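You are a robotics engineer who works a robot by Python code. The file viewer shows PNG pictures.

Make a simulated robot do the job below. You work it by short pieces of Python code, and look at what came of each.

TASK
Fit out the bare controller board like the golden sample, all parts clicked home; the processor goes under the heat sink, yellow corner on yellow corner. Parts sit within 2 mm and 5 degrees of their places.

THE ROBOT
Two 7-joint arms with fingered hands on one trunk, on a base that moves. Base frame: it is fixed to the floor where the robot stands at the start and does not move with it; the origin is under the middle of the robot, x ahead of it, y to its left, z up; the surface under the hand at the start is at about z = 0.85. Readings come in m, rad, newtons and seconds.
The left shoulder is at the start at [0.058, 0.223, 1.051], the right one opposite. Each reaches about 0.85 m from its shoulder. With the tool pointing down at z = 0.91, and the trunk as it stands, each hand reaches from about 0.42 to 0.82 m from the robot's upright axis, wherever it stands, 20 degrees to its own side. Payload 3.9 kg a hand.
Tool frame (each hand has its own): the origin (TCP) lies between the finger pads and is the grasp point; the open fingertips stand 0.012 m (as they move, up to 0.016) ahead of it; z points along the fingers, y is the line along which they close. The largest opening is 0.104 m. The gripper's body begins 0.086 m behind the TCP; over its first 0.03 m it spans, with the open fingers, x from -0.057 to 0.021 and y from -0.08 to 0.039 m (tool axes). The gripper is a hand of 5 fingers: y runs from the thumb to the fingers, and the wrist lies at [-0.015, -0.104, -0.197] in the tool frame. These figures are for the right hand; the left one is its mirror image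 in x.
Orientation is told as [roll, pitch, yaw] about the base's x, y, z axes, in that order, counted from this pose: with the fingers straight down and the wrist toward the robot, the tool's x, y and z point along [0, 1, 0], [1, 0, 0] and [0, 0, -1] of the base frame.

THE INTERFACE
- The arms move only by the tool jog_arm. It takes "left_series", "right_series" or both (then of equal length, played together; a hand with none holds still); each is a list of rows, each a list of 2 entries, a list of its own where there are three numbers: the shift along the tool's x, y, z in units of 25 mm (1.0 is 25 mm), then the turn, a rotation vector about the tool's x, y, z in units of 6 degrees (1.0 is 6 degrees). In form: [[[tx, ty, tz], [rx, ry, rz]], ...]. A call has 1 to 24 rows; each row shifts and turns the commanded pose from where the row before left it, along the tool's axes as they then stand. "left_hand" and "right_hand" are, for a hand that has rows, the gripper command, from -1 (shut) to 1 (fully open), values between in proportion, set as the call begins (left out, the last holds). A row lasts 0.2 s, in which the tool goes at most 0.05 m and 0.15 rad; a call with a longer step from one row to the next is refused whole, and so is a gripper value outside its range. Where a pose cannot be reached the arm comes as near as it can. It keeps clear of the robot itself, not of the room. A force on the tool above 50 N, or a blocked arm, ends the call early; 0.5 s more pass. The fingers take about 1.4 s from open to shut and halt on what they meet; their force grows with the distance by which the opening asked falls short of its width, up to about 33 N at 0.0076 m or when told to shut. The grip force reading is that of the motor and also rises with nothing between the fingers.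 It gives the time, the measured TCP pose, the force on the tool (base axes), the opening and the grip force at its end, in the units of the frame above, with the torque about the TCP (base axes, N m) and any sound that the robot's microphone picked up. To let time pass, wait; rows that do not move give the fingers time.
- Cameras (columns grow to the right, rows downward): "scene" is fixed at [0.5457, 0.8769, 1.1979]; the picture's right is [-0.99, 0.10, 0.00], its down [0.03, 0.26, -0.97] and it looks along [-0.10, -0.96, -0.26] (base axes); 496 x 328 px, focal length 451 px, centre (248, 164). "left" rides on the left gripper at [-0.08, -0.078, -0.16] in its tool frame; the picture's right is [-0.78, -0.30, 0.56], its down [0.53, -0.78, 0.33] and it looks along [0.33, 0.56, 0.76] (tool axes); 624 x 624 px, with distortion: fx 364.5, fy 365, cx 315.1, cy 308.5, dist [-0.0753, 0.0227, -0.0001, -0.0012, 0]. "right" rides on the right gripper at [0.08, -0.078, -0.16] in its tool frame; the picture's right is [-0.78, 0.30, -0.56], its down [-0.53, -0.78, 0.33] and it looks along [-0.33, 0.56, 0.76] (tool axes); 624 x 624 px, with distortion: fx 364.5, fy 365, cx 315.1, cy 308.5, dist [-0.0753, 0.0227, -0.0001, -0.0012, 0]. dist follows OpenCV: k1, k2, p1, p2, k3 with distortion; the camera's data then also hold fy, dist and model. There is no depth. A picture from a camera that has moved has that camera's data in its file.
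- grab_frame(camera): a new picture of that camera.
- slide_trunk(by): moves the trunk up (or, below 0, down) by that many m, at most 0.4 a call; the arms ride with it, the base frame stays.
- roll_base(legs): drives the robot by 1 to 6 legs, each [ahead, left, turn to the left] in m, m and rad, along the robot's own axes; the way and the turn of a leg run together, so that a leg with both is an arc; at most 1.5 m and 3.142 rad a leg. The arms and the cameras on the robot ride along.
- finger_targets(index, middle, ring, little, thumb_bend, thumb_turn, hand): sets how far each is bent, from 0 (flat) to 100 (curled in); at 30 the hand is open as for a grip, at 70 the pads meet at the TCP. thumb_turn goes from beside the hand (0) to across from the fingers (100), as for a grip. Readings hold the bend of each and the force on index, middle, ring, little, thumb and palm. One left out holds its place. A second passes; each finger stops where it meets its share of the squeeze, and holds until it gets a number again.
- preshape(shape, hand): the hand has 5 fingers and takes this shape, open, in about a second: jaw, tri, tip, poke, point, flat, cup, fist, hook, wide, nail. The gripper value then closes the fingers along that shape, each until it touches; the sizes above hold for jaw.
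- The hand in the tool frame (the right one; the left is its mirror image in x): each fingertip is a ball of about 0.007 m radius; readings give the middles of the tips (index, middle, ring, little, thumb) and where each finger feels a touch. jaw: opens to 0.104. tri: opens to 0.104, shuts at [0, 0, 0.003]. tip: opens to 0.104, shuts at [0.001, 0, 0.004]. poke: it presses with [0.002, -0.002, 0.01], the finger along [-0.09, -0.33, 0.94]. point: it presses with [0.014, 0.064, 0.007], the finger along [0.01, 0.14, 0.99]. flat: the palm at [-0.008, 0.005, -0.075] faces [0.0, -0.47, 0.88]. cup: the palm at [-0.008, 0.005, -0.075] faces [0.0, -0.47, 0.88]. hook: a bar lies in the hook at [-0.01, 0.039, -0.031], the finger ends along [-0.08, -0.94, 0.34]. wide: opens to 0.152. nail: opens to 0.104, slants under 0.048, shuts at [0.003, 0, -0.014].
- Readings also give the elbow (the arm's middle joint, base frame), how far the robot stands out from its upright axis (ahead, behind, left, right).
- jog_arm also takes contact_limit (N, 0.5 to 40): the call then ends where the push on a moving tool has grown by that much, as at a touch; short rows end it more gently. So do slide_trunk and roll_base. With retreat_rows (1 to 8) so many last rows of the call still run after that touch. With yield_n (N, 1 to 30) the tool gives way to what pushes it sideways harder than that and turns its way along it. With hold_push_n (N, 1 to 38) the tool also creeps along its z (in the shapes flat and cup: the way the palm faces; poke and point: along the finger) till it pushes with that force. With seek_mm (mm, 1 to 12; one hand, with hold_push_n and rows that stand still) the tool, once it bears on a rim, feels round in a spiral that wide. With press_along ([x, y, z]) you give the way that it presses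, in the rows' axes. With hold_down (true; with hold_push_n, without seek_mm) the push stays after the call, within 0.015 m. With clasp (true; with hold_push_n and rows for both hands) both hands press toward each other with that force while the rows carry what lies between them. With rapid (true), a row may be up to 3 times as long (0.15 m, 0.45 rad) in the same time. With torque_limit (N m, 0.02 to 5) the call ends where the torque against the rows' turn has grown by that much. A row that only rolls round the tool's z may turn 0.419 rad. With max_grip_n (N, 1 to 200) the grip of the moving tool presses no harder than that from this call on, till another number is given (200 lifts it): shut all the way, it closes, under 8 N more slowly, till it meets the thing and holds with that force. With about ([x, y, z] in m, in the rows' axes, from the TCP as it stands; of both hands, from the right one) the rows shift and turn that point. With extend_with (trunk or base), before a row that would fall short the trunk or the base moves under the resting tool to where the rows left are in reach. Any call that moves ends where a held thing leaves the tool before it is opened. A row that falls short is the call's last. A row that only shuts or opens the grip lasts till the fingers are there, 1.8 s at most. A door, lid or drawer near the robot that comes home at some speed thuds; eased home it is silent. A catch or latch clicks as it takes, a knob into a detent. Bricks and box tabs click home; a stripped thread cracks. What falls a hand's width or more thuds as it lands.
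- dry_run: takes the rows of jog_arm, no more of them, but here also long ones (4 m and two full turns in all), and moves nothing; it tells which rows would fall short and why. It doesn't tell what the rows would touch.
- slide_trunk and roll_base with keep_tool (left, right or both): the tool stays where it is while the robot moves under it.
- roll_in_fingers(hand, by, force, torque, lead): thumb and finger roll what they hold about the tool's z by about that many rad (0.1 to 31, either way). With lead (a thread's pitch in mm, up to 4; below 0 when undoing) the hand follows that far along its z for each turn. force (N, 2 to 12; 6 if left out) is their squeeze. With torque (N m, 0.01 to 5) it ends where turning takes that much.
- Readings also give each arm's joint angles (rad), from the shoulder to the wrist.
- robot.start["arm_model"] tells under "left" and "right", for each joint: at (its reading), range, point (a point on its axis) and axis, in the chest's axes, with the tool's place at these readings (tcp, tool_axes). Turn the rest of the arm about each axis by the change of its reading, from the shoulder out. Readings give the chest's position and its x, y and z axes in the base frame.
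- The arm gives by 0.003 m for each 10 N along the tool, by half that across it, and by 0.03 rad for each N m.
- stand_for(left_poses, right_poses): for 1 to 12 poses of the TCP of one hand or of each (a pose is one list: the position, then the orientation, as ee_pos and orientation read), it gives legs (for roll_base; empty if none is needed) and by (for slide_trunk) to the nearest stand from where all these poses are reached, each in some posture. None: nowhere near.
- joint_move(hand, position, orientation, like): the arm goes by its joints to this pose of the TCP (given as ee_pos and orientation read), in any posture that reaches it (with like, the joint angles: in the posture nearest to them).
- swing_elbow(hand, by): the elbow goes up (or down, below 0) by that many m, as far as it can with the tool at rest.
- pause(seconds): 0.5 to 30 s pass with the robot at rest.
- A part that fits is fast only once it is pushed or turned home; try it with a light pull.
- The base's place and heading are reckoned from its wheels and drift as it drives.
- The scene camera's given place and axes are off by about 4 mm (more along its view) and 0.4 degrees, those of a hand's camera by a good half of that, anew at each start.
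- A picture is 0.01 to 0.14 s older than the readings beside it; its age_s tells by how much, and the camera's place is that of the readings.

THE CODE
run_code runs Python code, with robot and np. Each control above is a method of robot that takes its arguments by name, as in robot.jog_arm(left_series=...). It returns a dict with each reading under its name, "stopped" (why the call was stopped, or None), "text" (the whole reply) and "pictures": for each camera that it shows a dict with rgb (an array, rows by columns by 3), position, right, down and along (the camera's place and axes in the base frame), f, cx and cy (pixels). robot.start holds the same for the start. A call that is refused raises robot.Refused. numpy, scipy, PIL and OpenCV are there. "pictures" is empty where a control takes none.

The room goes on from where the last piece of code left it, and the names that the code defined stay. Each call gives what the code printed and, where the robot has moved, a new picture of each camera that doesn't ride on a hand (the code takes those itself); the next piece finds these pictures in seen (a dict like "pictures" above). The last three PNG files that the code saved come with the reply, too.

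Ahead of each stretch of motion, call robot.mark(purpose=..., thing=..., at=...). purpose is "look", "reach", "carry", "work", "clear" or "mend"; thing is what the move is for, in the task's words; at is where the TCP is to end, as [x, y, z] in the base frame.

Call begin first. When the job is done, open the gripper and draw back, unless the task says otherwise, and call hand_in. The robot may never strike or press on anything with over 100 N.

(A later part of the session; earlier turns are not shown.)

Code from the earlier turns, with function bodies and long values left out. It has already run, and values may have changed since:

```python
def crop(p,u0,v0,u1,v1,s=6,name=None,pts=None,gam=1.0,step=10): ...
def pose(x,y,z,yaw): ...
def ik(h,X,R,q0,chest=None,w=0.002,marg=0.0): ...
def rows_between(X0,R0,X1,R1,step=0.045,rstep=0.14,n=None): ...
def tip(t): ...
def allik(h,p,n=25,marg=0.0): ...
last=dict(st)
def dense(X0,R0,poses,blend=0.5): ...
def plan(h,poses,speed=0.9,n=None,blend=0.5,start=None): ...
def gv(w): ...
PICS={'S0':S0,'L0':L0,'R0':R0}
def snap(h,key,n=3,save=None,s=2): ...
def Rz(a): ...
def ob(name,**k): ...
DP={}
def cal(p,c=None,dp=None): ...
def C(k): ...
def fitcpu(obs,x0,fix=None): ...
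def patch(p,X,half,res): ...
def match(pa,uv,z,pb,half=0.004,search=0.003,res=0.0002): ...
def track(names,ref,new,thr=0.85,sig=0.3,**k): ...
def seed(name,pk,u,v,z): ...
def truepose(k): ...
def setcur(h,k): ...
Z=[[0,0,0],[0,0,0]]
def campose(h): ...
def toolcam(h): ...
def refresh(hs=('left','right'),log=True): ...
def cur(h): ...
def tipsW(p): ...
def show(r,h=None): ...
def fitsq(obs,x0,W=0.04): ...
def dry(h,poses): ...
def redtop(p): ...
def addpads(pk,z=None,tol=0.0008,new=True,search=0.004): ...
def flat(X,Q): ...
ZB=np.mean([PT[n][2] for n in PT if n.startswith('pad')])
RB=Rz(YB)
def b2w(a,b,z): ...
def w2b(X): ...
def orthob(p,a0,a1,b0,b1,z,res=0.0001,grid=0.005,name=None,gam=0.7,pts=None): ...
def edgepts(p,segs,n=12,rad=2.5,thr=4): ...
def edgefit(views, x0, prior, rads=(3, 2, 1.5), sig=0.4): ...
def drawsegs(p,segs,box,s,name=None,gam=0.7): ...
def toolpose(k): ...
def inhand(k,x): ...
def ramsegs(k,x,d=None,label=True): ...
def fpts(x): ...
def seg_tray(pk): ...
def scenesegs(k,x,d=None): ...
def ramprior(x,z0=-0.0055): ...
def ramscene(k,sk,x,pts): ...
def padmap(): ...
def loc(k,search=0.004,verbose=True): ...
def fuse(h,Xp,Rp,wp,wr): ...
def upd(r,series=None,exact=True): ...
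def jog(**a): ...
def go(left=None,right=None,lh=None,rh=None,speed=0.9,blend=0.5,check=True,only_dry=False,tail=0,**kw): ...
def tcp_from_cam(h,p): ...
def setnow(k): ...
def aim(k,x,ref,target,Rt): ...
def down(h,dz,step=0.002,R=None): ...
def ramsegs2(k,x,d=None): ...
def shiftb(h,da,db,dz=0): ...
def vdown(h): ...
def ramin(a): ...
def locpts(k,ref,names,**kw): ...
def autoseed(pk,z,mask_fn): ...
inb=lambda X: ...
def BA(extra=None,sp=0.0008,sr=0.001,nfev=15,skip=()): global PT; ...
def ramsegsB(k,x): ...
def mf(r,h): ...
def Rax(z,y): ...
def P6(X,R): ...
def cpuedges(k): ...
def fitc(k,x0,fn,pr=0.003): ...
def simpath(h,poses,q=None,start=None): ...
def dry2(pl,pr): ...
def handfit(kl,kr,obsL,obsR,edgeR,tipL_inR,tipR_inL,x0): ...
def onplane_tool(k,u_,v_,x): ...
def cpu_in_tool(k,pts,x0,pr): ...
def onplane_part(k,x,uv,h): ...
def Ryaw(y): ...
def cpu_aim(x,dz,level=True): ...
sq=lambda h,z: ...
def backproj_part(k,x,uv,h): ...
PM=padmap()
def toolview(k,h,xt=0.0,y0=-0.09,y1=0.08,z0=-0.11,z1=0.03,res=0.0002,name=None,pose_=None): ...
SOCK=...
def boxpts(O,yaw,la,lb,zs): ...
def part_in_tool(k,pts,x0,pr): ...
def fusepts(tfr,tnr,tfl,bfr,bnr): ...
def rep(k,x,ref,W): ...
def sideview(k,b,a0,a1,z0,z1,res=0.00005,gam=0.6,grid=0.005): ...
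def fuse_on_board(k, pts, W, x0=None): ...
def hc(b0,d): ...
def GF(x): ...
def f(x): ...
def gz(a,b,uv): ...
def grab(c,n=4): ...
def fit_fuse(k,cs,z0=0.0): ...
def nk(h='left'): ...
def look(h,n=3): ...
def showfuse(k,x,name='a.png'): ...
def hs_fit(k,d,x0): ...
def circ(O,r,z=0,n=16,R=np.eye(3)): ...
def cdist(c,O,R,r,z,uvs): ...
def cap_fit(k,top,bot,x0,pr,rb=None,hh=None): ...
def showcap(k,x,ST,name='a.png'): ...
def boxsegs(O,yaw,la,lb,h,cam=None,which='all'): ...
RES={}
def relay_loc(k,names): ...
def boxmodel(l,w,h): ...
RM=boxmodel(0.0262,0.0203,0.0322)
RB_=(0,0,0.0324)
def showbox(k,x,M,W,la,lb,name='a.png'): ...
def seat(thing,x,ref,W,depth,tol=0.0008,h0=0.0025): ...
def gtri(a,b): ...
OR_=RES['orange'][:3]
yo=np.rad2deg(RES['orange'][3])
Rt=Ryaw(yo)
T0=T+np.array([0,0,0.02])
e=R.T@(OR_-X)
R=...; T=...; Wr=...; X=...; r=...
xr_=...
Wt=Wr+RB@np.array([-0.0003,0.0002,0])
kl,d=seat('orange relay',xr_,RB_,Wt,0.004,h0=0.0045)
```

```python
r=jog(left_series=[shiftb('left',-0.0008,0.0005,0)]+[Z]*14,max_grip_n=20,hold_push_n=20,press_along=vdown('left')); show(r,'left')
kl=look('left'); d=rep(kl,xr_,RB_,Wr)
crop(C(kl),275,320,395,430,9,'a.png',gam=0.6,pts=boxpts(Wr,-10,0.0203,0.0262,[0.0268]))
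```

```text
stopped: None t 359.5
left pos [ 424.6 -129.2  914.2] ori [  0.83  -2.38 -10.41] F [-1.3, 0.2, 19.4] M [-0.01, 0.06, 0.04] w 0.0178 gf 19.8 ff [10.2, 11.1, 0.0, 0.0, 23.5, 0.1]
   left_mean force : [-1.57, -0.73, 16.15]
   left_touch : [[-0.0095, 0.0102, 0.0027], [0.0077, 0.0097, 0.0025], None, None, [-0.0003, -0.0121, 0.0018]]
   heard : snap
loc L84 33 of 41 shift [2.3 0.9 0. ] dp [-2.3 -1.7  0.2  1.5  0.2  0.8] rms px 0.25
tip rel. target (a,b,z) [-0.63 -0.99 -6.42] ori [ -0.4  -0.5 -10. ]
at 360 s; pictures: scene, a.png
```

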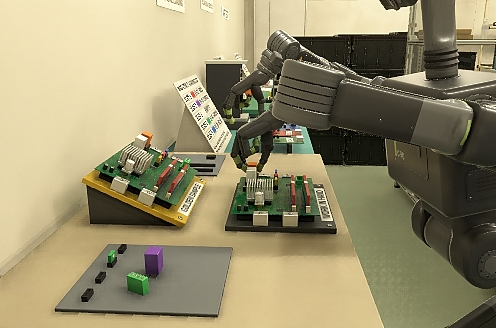

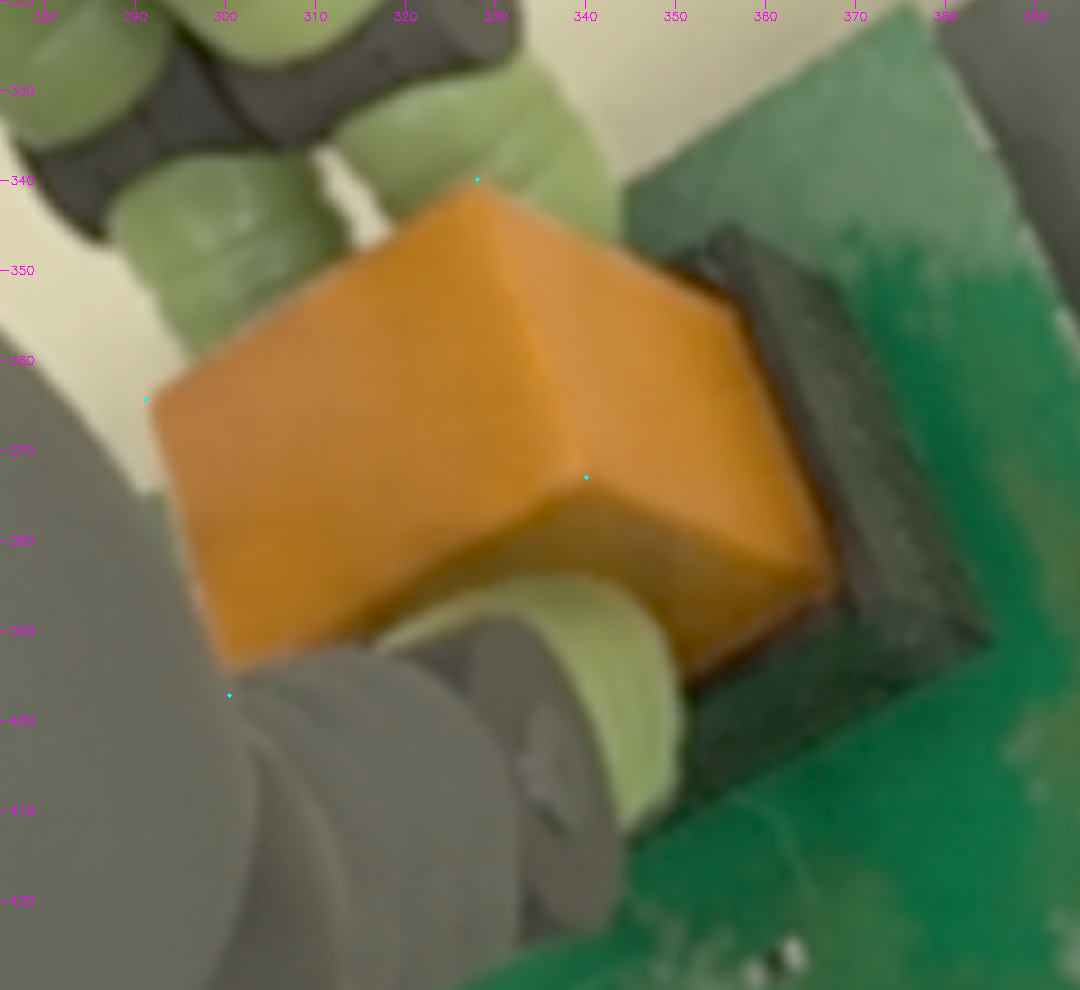

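```python
r=jog(left_series=down('left',-0.0118,0.0045)+[Z,Z]); show(r,'left')
TB=RES['term'][:3]; yt=np.rad2deg(RES['term'][3])
if 'heard' not in r:
    X,R=cur('left'); Hh=TB+Ryaw(yt)@np.array([0,0.003,-0.035])
    robot.mark(purpose='reach',thing='terminal block',at=np.round(Hh,4).tolist())
    path=[pose(X[0],X[1],0.95,-10),pose(X[0]+0.012,X[1]+0.06,0.965,-6),pose(0.52,0.16,0.965,25),pose(Hh[0]-0.008,Hh[1]-0.006,0.95,yt),pose(*Hh,yt)]
    rows=[Z,Z]+plan('left',path,0.8)
    t=robot.dry_run(left_series=rows)['text']; print(len(rows),t[:30],simpath('left',path))
    if 'every row' in t:
        r=jog(left_series=rows,left_hand=gv(0.030)); show(r,'left')
        kl=nk(); snap('left',kl,4); relay_loc(kl,['term'])
        S=sum([boxsegs(RES[n][:3],np.rad2deg(RES[n][3]),*RES[n][4:],C(kl)['position']) for n in('term',)],[])
        drawsegs(C(kl),S,np.array((270,310,470,510)),5,'a.png',gam=1.0)
        X,R=toolpose(kl); print(R.T@(TB-X)*1000)
```

```text
stopped: None t 360.6
left pos [ 423.9 -128.3  916. ] ori [  1.12  -1.65 -10.68] F [-2.0, -2.8, -1.7] M [-0.03, 0.02, 0.0] w 0.0167 gf 19.9 ff [8.3, 8.6, 0.0, 0.0, 18.6, 0.1]
   left_mean force : [-3.25, -2.68, -0.46]
   left_touch : [[-0.0086, 0.0104, 0.0029], [0.0075, 0.0093, 0.0025], None, None, [0.0004, -0.0112, 0.0036]]
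17 every row is in reach
left fin {'q': array([ 1.91,  0.65, -1.66,  1.39,  1.06, -1.66,  1.62]), 'elbow': array([0.326, 0.406, 1.096]), 'wrist': array([0.565, 0.22 , 1.112]), 'lowest_elbow': np.float64(1.096), 'err': np.float64(0.0)}
stopped: None t 366.1
left pos [639.9 296.9 916.2] ori [-0.12 -0.14 53.74] F [0.2, -0.5, 0.3] M [0.02, 0.02, 0.0] w 0.0319 gf 0.0 ff [0.1, 0.0, 0.0, 0.1, 0.1, 0.0]
shift [ 1.6  1.3 -0.1] 1.03
[-0.0205 -3.0622 36.8471]
at 366 s; pictures: scene, a.png
```

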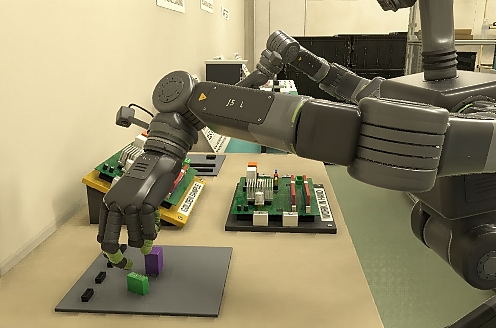

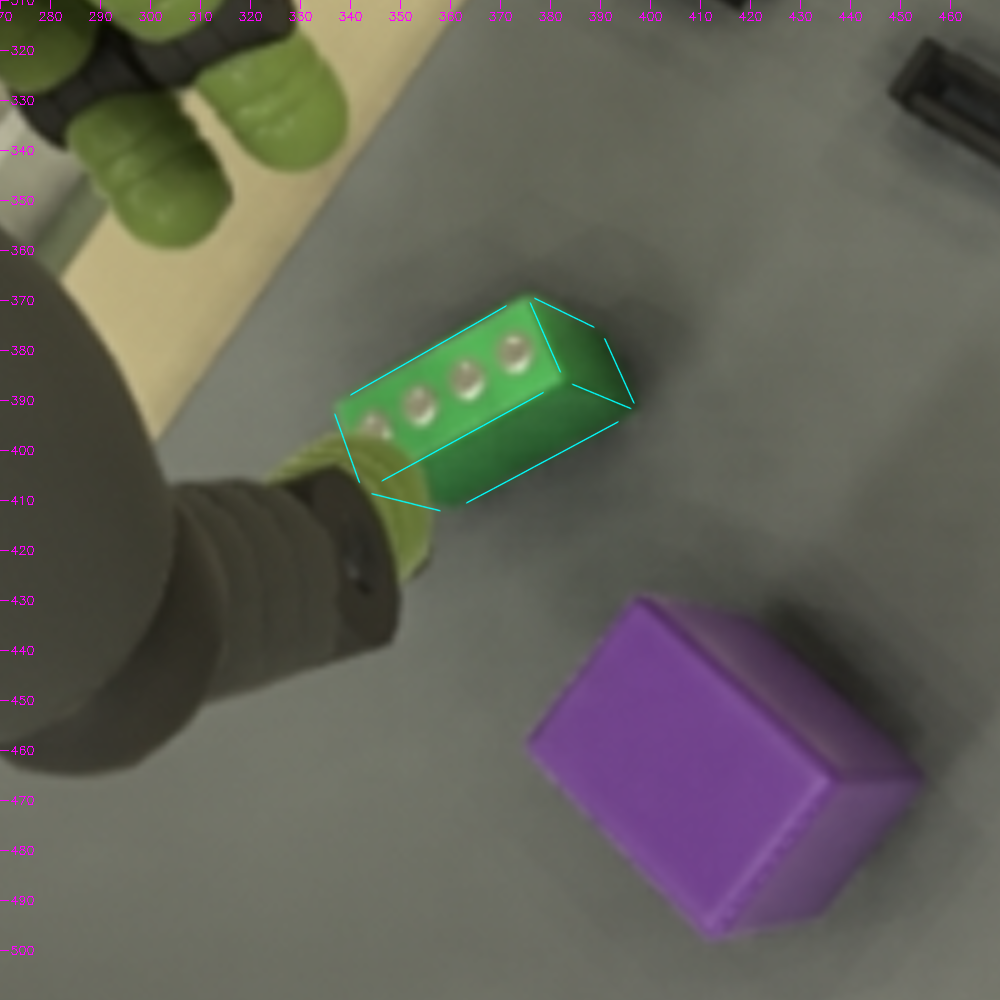

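```python
Rt=Ryaw(yt)
T=TB-Rt@np.array([0.0,-0.0015,-0.0012]); T0=T+np.array([0,0,0.02])
robot.mark(purpose='reach',thing='terminal block',at=np.round(T,4).tolist())
r=jog(left_series=plan('left',[pose(*T0,yt),pose(*T,yt)],0.22),left_hand=gv(0.020),contact_limit=4,max_grip_n=10); show(r,'left')
kl=nk(); snap('left',kl,3); relay_loc(kl,['term']); X,R=toolpose(kl); e=R.T@(TB-X); print(e*1000)
if not r['stopped'] and np.abs(e[:2]).max()<0.003:
    r=jog(left_series=[[[e[0]*0.7/0.025,e[1]*0.7/0.025,0],[0,0,0]]],left_hand=-1,max_grip_n=10)
    if r['left_gripper_force']<8: r=jog(left_series=[Z],left_hand=-1)
    show(r,'left'); print(r['left_fingertips'])
    kl=nk(); snap('left',kl,3)
crop(PICS[kl],270,320,430,480,7,'a.png',gam=0.8)
```

```text
stopped: None t 368.2
left pos [637.7 294.7 878.3] ori [ 0.   -0.08 53.66] F [0.6, 0.3, -0.2] M [-0.02, 0.03, -0.01] w 0.0197 gf 0.0 ff [0.0, 0.0, 0.0, 0.1, 0.1, 0.1]
shift [ 1.2  1.2 -0.8] 1.29
[-1.6049 -0.1273  0.3339]
stopped: None t 369.7
left pos [637.3 294.1 879.1] ori [ 0.02 -0.13 53.75] F [-0.1, -0.4, 0.5] M [-0.01, -0.01, 0.01] w 0.0075 gf 10.3 ff [4.3, 4.6, 0.1, 0.0, 9.3, 0.0]
   left_mean force : [0.42, -0.18, 0.16]
   left_touch : [[-0.0083, 0.0061, 0.0043], [0.0076, 0.0065, 0.004], None, None, [-0.0006, -0.0066, 0.0034]]
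[[-0.0091, 0.0118, 0.0046], [0.0075, 0.0108, 0.0041], [0.0249, -0.007, -0.0608], [0.0363, -0.0074, -0.0659], [-0.0009, -0.0109, 0.0031]]
at 370 s; pictures: scene, a.png
```

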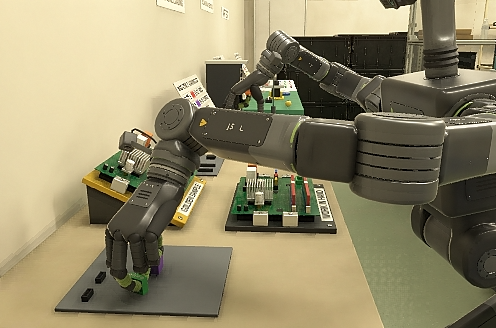

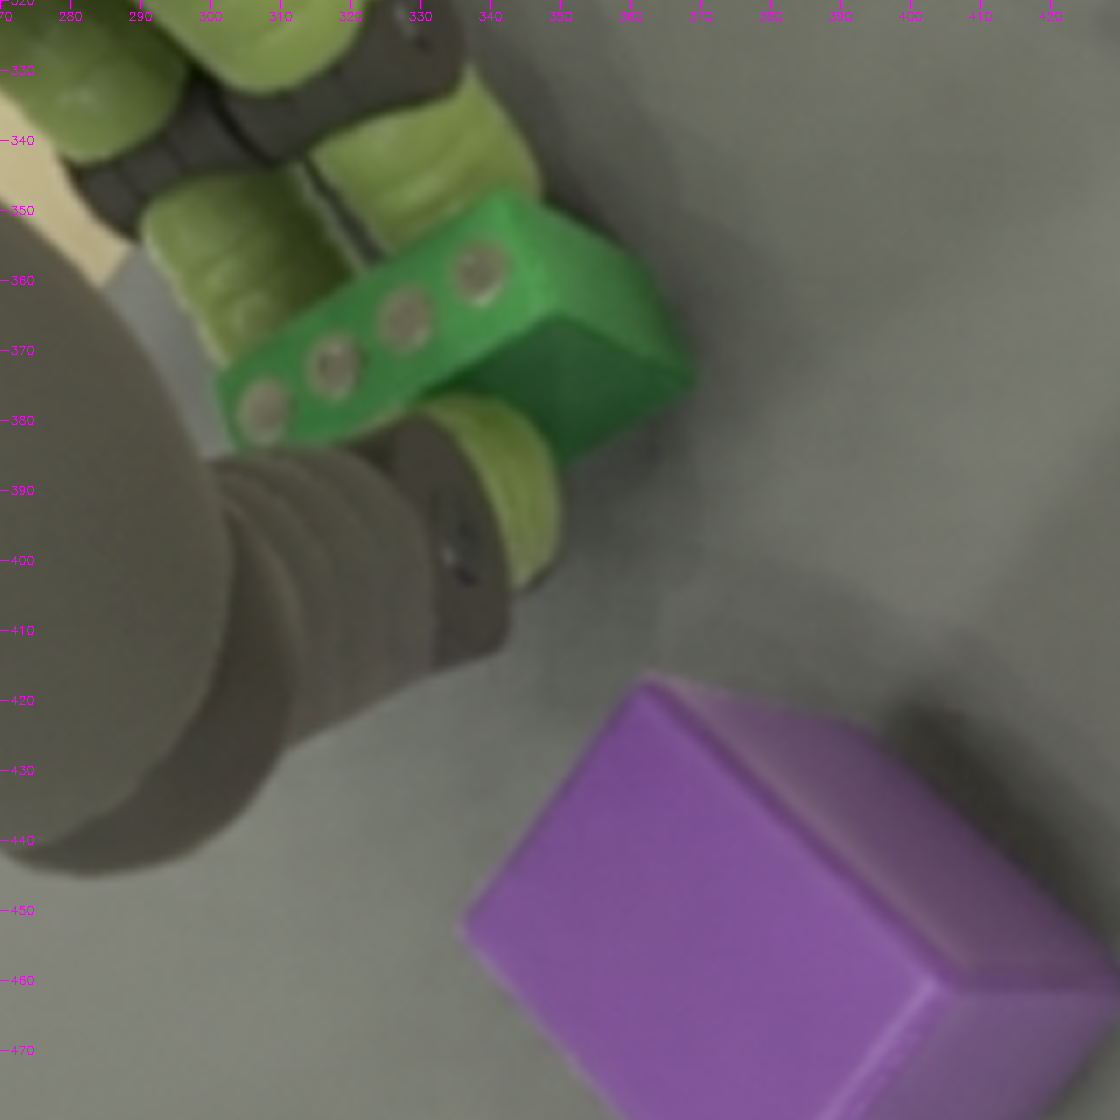

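```python
import inspect
print(SOCK)
print(cur('left'))
```

```text
{'fY': (0.00035, -0.0374, 0.8906), 'fR': (0.00035, -0.0694, 0.8906), 'fB': (0.00035, -0.1014, 0.8906), 'rW': (0.0555, -0.0465, 0.8961), 'rO': (0.0555, -0.0915, 0.8961), 'term': (-0.055, -0.0833, 0.8924)}
(array([0.6373, 0.2941, 0.8791]), array([[-0.8065,  0.5913,  0.0011],
       [ 0.5913,  0.8065,  0.0019],
       [ 0.0003,  0.0022, -1.    ]]))
at 370 s; pictures: none, as the robot has not moved
```

```python
print(kl, list(PICS.keys()))
from PIL import Image
Image.fromarray(PICS[kl]['rgb']).save('a.png')
ks=nk('left') if False else None
p=robot.grab_frame(camera='scene')
print(type(p), p.keys() if isinstance(p,dict) else None)
im=p['pictures']['scene']['rgb'] if 'pictures' in p else p['rgb']
Image.fromarray(im).resize((1488,984),Image.BICUBIC).save('b.png')
p=robot.grab_frame(camera='right')
im=p['pictures']['right']['rgb'] if 'pictures' in p else p['rgb']
Image.fromarray(im).resize((1248,1248),Image.BICUBIC).save('c.png')
```

```text
L87 ['S0', 'L0', 'R0', 'R1', 'S1', 'R2', 'R3', 'R4', 'L1', 'S2', 'R5', 'R6', 'R7', 'R8', 'S3', 'R9', 'R10', 'S4', 'R11', 'S5', 'R12', 'S6', 'R13', 'S7', 'R14', 'S8', 'R15', 'S9', 'R16', 'S10', 'R17', 'R18', 'R19', 'S11', 'R20', 'S12', 'R21', 'S13', 'R22', 'S14', 'R23', 'R24', 'R25', 'R26', 'R27', 'R28', 'R29', 'R30', 'S15', 'L2', 'R31', 'L3', 'R32', 'L4', 'R33', 'S16', 'L5', 'R34', 'L6', 'R35', 'S17', 'R36', 'R37', 'R38', 'S18', 'R39', 'R40', 'R41', 'R42', 'R43', 'R44', 'R45', 'R46', 'R47', 'L7', 'S19', 'L8', 'R48', 'S20', 'L9', 'L10', 'S21', 'L11', 'L12', 'L13', 'S22', 'L14', 'L15', 'S23', 'L16', 'L17', 'L18', 'L19', 'L20', 'L21', 'L22', 'L23', 'L24', 'L25', 'L26', 'S24', 'L27', 'L28', 'L29', 'S25', 'L30', 'L31', 'L32', 'L33', 'L34', 'S26', 'L36', 'L37', 'L38', 'L39',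 'L40', 'L41', 'L42', 'L43', 'L44', 'L45', 'R146', 'L47', 'R148', 'R149', 'R150', 'R151', 'L52', 'L53', 'L54', 'L55', 'L56', 'L57', 'L58', 'L59', 'L60', 'L61', 'L62', 'L63', 'L64', 'L65', 'L66', 'L67', 'L68', 'L69', 'L70', 'L71', 'L72', 'L73', 'L74', 'S27', 'L75', 'L76', 'L77', 'L78', 'L79', 'L80', 'L81', 'L82', 'L83', 'L84', 'L85', 'L86', 'L87']
<class 'dict'> dict_keys(['stopped', 'text', 'taken', 'pictures'])
at 370 s; pictures: a.png, b.png, c.png
```

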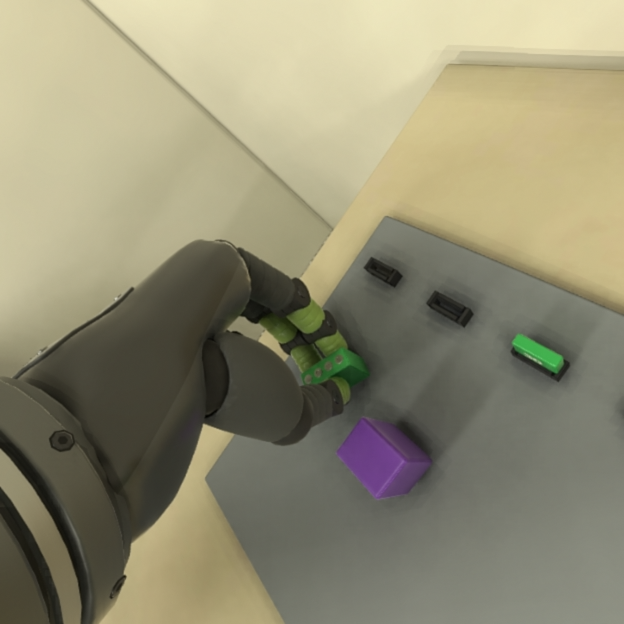

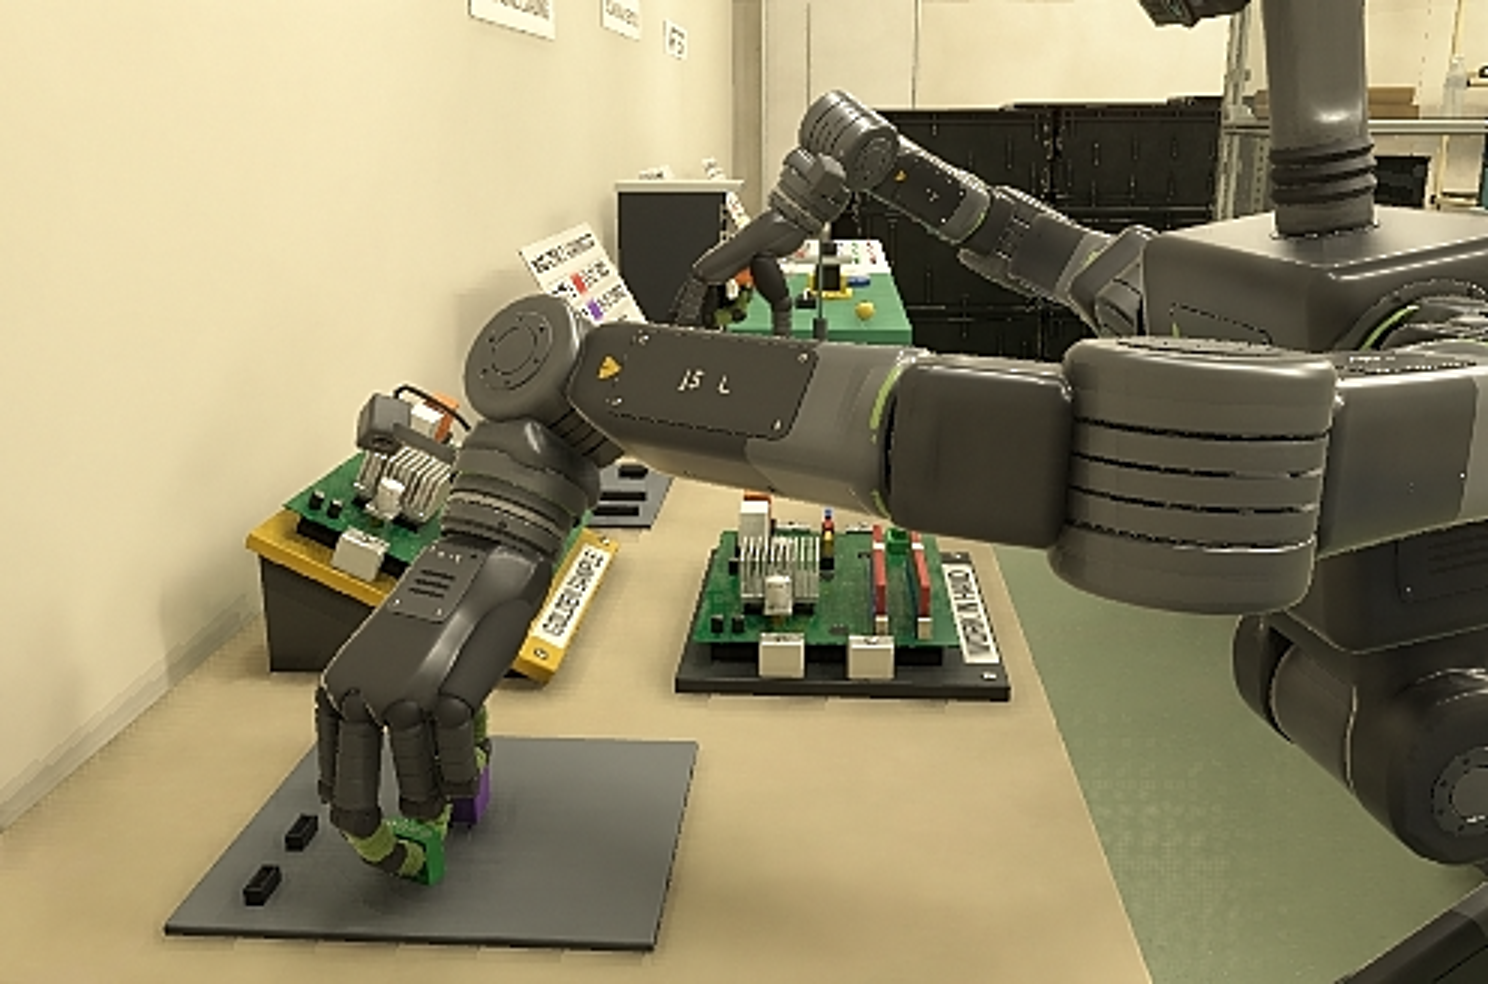

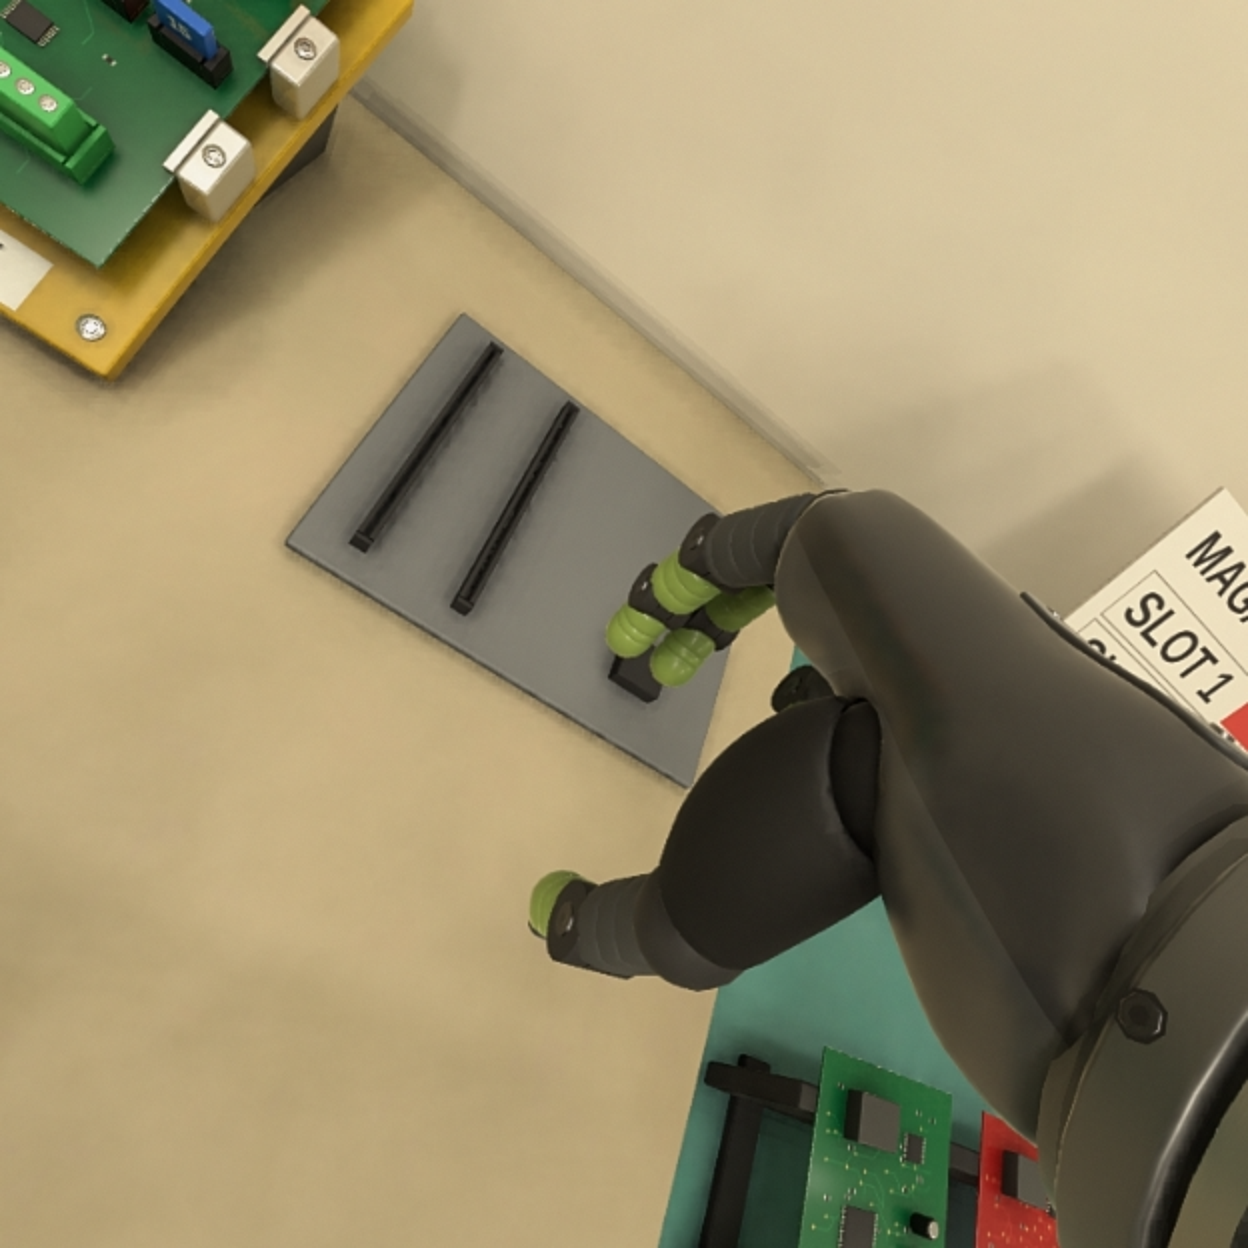

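```python
imr=p['pictures']['right']['rgb']
A=Image.fromarray((255*(imr[0:110,0:110]/255.)**0.7).astype(np.uint8)).resize((770,770),Image.BICUBIC)
B=Image.fromarray((255*(PICS[kl]['rgb'][315:425,280:390]/255.)**0.7).astype(np.uint8)).resize((770,770),Image.BICUBIC)
o=Image.new('RGB',(1540,770)); o.paste(A,(0,0)); o.paste(B,(770,0)); o.save('a.png')
Wt=b2w(np.array(SOCK['term'])) if True else None
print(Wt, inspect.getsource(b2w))
M=boxmodel(0.0294,0.0117,0.023)
px=[(342.5,346.3),(349.8,364.8),(300.3,373.5),(362.5,357),(369.7,374)]
xt=part_in_tool(kl,list(zip(M,px)),np.array([-0.001,0,0,0,0,0]),np.array([0.002,0.001,0.0015,0.05,0.05,0.05]))
print(last['left_fingertips'] if 'left_fingertips' in last else [k for k in last.keys()])
```

```text
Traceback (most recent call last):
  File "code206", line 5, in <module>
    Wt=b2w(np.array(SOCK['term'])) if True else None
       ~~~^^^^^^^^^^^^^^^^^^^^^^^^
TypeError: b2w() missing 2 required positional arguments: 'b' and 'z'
at 370 s; pictures: a.png
```

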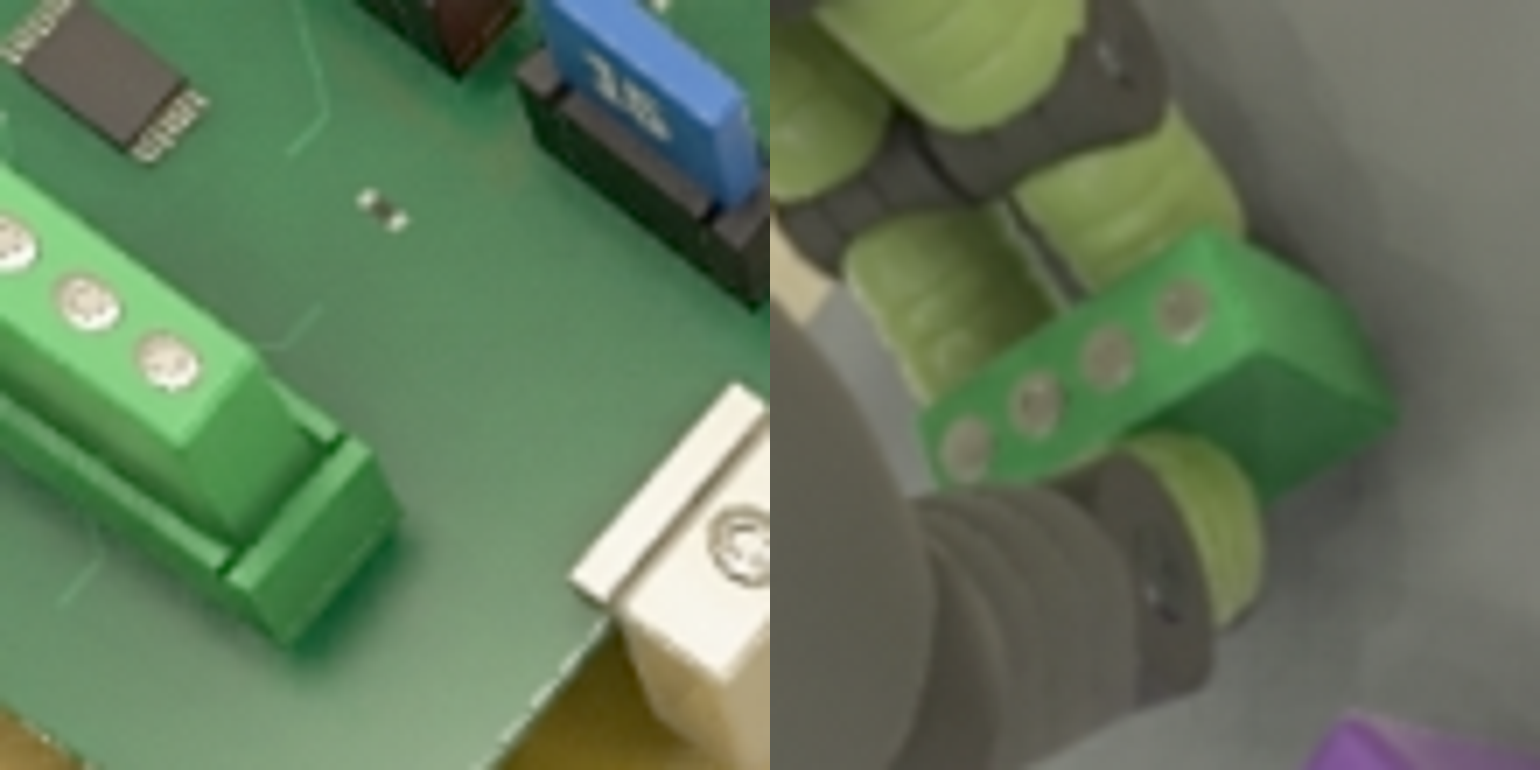

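```python
Wt=b2w(*SOCK['term']); print(Wt)
M=boxmodel(0.0294,0.0117,0.023)
px=[(342.5,346.3),(349.8,364.8),(300.3,373.5),(362.5,357),(369.7,374)]
xt=part_in_tool(kl,list(zip(M,px)),np.array([-0.001,0,0,0,0,0]),np.array([0.002,0.001,0.0015,0.05,0.05,0.05]))
print(last['text'][:2500])
X0,R0=cur('left')
P=aim(None,xt,(0,0,0.023),Wt+np.array([0,0,0.014]),Ryaw(-10)); print(np.round(P[:3],4),np.round(np.rad2deg(P[3:]),1))
path=[pose(X0[0],X0[1],0.935,yt),pose(0.56,0.26,0.975,40),pose(0.42,0.13,0.98,10),pose(0.335,-0.06,0.975,-10),list(np.array(P[:3])+[0,0,0.035])+P[3:],P]
go(left=path,speed=0.8,only_dry=True)
```

```text
[ 0.3164 -0.1025  0.8924]
L87 [-0.7  1.2 -1.1] [ 1.  -0.1 -1.1] sd [0.4 0.4 0.8] [0.6 0.5 0.5] res [-0.7 -0.1  0.5  0.3  0.2 -0.2 -0.6 -0.3  0.7  0.6  0.1  1.2 -0.7  0.3 -0.  -0.4]
t: 369.7
left_ee_pos: [0.6381, 0.2961, 0.877]
left_orientation: [0.001, -0.004, 0.938]
left_contact_force: [-0.1, -0.4, 0.5]
left_mean force: [0.42, -0.18, 0.16]
left_moment: [-0.01, -0.01, 0.01]
left_gripper_width: 0.0075
left_gripper_force: 10.3
left_shape: tri
left_bend: [67.0, 67.0, 98.0, 99.0, 67.0, 100.0]
left_finger forces: [4.3, 4.6, 0.1, 0.0, 9.3, 0.0]
left_fingertips: [[-0.0091, 0.0118, 0.0046], [0.0075, 0.0108, 0.0041], [0.0249, -0.007, -0.0608], [0.0363, -0.0074, -0.0659], [-0.0009, -0.0109, 0.0031]]
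left_touch: [[-0.0083, 0.0061, 0.0043], [0.0076, 0.0065, 0.004], -, -, [-0.0006, -0.0066, 0.0034]]
left_joint angles: [1.85, 0.674, -1.655, 1.424, 1.011, -1.637, 1.667]
left_elbow: [0.3254, 0.4102, 1.0757]
right_ee_pos: [0.4168, -0.3709, 0.9853]
right_orientation: [0.001, 0.007, -0.18]
right_contact_force: [-0.1, -0.2, -0.1]
right_mean force: [0.45, 0.13, 0.19]
right_moment: [-0.01, 0.02, 0.0]
right_gripper_width: 0.0604
right_gripper_force: 0.1
right_shape: tri
right_bend: [47.0, 46.0, 95.0, 96.0, 48.0, 99.0]
right_finger forces: [0.0, 0.1, 0.0, 0.0, 0.0, 0.1]
right_fingertips: [[0.0077, 0.0375, 0.0037], [-0.0085, 0.0376, 0.0039], [-0.0247, -0.0076, -0.0546], [-0.0353, -0.0079, -0.062], [-0.0004, -0.0393, 0.003]]
right_joint angles: [2.585, 1.491, -1.934, 2.208, -1.73, 1.508, -2.269]
right_elbow: [0.0964, -0.5435, 1.0766]
left joints allow a turn about the tool's z of: [2.618, -1.222]
trunk travel left (down, up): [-0.171, 0.221]
robot x, y, heading: [-0.0007, -0.0009, 0.005]
stands out: [0.678, 0.425, 0.481, 0.617]
chest position: [0.0214, -0.0006, 1.0549]
chest axes: [[0.9851, 0.0001, -0.1717], [0.0, 1.0, 0.0007], [0.1717, -0.0007, 0.9851]]
[ 0.3153 -0.1015  0.9283] [  0.1  -1.  -11.1]
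17 rows: every row is in reach
left fingertips at the last pose, as now bent (base frame): [[0.324, -0.111, 0.924], [0.327, -0.094, 0.924], [0.312, -0.074, 0.988], [0.313, -0.063, 0.994], [0.304, -0.098, 0.925]]
at 370 s; pictures: scene
```

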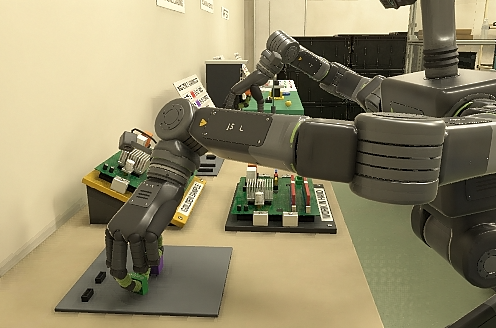

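```python
print(simpath('left',path))
robot.mark(purpose='carry',thing='terminal block',at=np.round(P[:3],4).tolist())
r=go(left=path,speed=0.8)
kl=look('left')
d=rep(kl,xt,(0,0,0.023),Wt)
Image.fromarray(PICS[kl]['rgb']).resize((1248,1248),Image.BICUBIC).save('b.png')
showbox(kl,xt,M,Wt,0.019,0.037)
```

```text
{'q': array([ 2.07, -0.03, -1.5 ,  2.15,  1.27, -1.71,  1.98]), 'elbow': array([0.367, 0.192, 1.157]), 'wrist': array([ 0.212, -0.066,  1.124]), 'lowest_elbow': np.float64(1.077), 'err': np.float64(0.0)}
stopped: None t 373.6
left pos [316.  -99.8 926.3] ori [  0.    -0.88 -11.1 ] F [-0.1, 1.1, 0.5] M [-0.04, 0.01, 0.0] w 0.0083 gf 9.8 ff [4.3, 4.6, 0.1, 0.0, 9.0, 0.1]
   left_touch : [[-0.0093, 0.0056, 0.0043], [0.0083, 0.0058, 0.0042], None, None, [-0.0009, -0.006, 0.003]]
loc L88 2 of 17 shift [ 2.5 -1.8 -0. ] dp [-1.8  1.8 -0.3  0.3  0.5  0.5] rms px 0.16
tip rel. target (a,b,z) [-1.54  2.97 11.64] ori [  0.    0.2 -10. ]
at 374 s; pictures: scene, b.png, a.png
```

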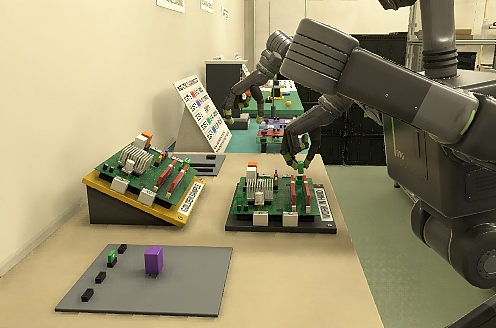

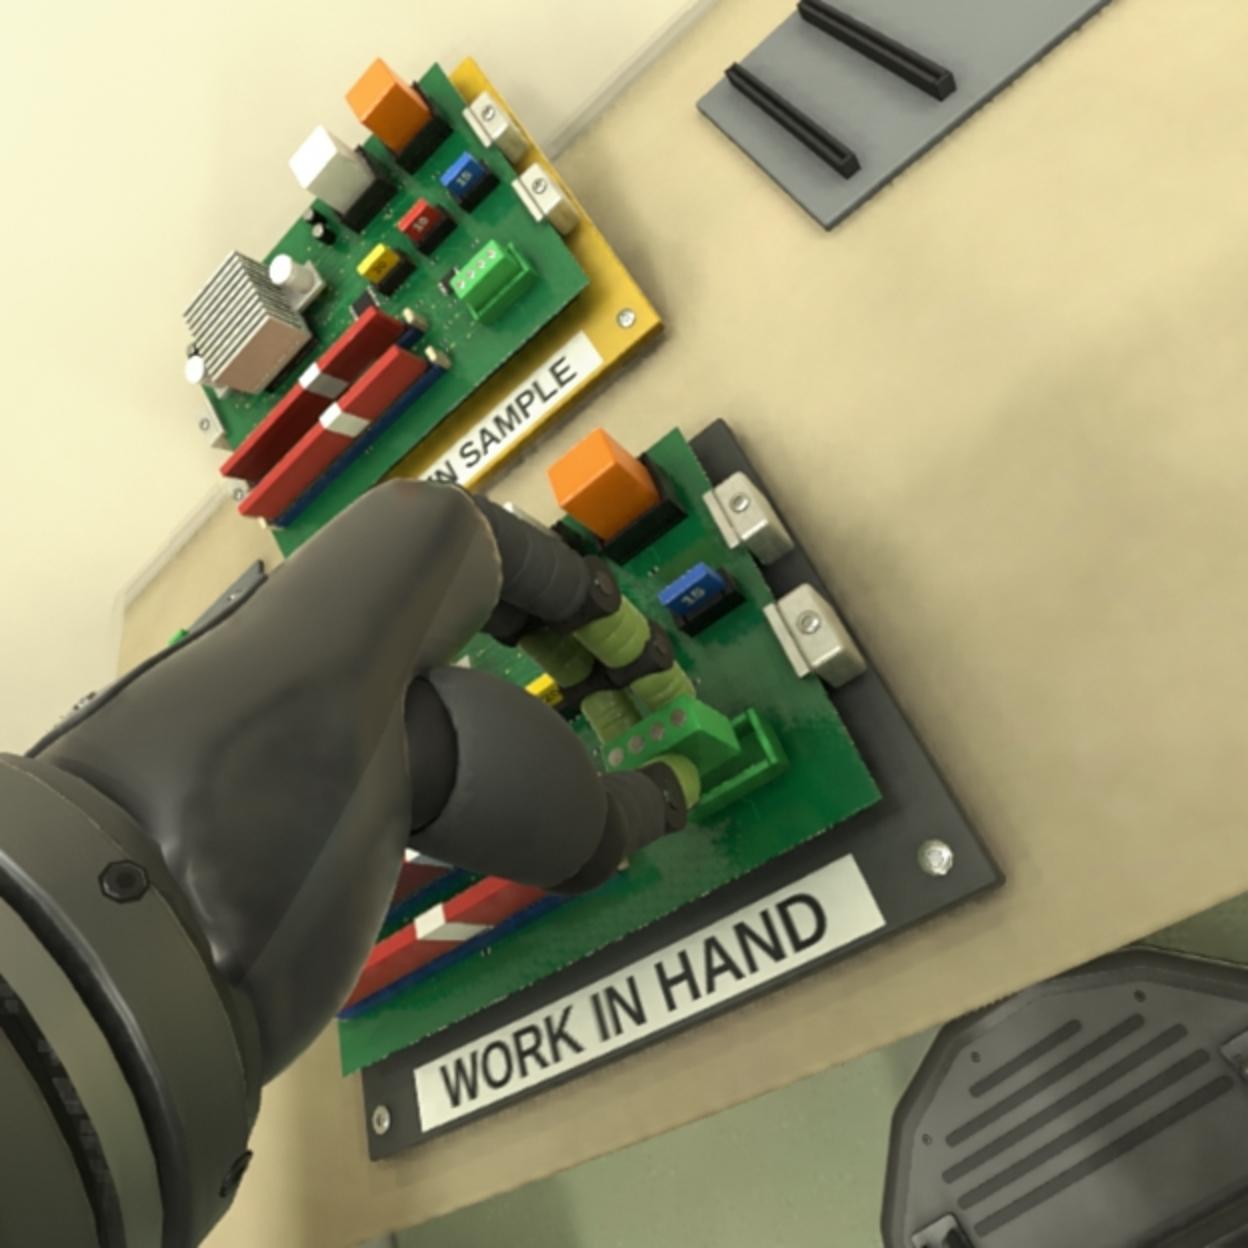

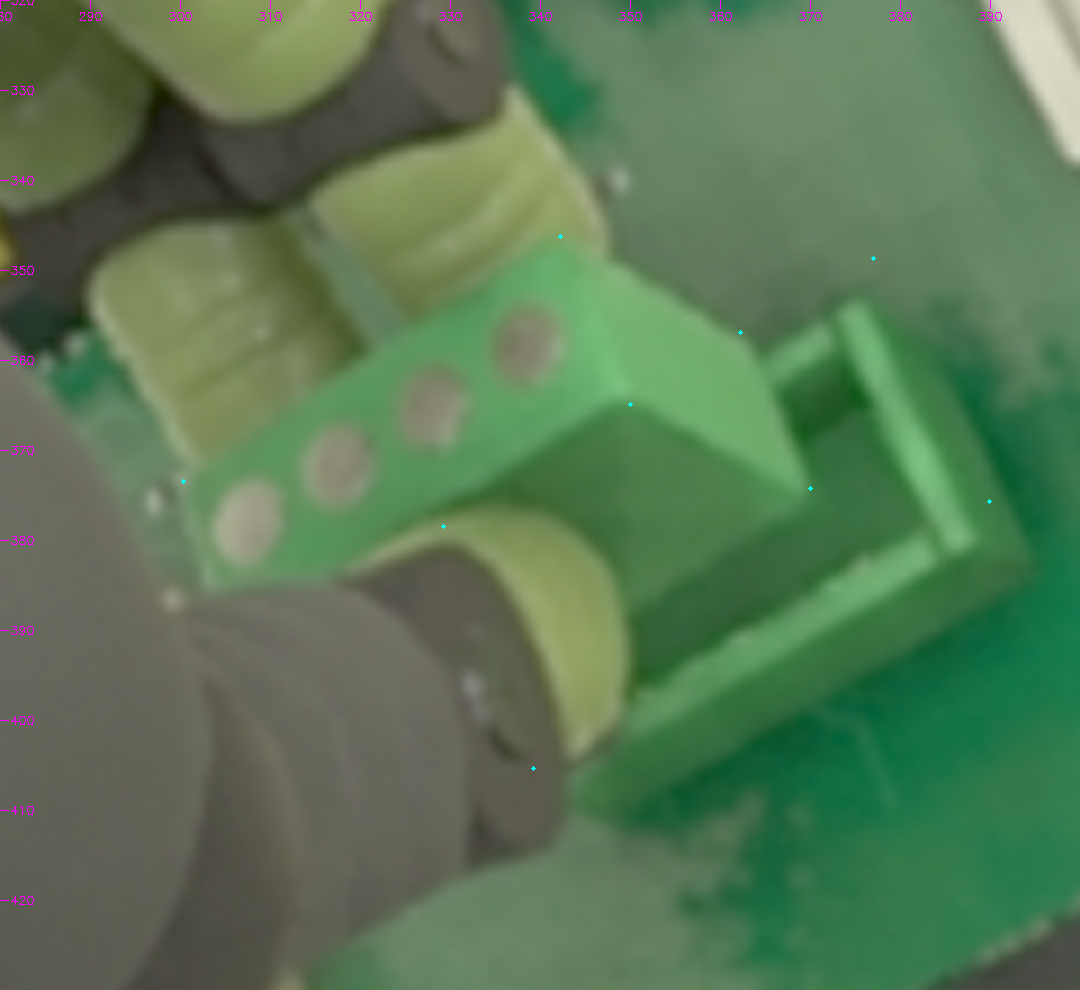

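```python
DP[kl]=np.zeros(6)
a=autoseed(kl,ZB,inb)
names=list(PM); XP=np.array([PM[n] for n in names])
for u_,v_,X in a:
    d=np.linalg.norm((XP-X)[:,:2],axis=1); i=np.argsort(d)[:2]
    print(round(u_,1),round(v_,1),np.round(np.array(w2b(X))*1000,1) if True else '',[ (np.round((X-XP[j])[:2]*1000,1)).tolist() for j in i])
crop(C(kl),160,200,520,600,3.5,'a.png',pts=list(XP)+boxpts(Wt,-10,0.019,0.037,[0]),gam=0.8,step=20)
print([ (n,np.round(np.array(w2b(v))*1000,1)) for n,v in RES.items() if np.shape(v)==(3,) and not str(n).startswith(('p','q','a'))][:80])
```

```text
321.3 309.8 [ 13.4 -74.5 881.4] [[-8.5, -10.1], [-9.9, -11.3]]
299.2 311.2 [ 24.6 -56.9 881.4] [[2.5, -1.9], [-2.1, -3.1]]
259.4 323.4 [ 38.9 -18.2 881.4] [[2.4, -1.7], [5.1, 1.9]]
298.2 325.8 [ 13.7 -51.8 881.4] [[-7.3, 5.0], [-5.7, 10.9]]
326.5 338.2 [ -9.8 -69.9 881.4] [[13.5, 13.4], [-30.5, -1.6]]
317.2 342.3 [ -8.3 -62.  881.4] [[-3.5, -22.6], [16.3, 21.0]]
344.2 341.5 [-19.9 -81.3 881.4] [[1.5, 4.0], [22.2, -1.5]]
334.6 343.6 [-17.2 -74.2 881.4] [[5.5, 10.5], [17.1, -20.3]]
304.3 346.5 [ -5.1 -51.  881.4] [[1.6, -12.3], [24.0, -10.1]]
330.2 347.2 [-17.6 -70.  881.4] [[5.7, 14.7], [17.3, -16.1]]
305.5 350.9 [ -8.8 -50.7 881.4] [[-2.1, -11.4], [20.3, -9.2]]
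291.9 354.9 [ -5.  -38.8 881.4] [[3.7, -0.3], [12.4, -14.5]]
313.1 360.6 [-19.1 -53.9 881.4] [[9.6, -10.6], [-12.8, -12.7]]
297.1 362.9 [-13.4 -40.9 881.4] [[-4.9, -0.9], [3.8, -15.1]]
300.2 368.7 [-18.9 -41.8 881.4] [[-10.5, -0.9], [11.9, 1.3]]
315.9 370.9 [-27.3 -53.3 881.4] [[1.6, -8.5], [10.3, -1.5]]
347.7 392.9 [-53.3 -69.7 881.4] [[-3.0, 6.8], [6.7, 4.9]]
[]
at 374 s; pictures: a.png
```

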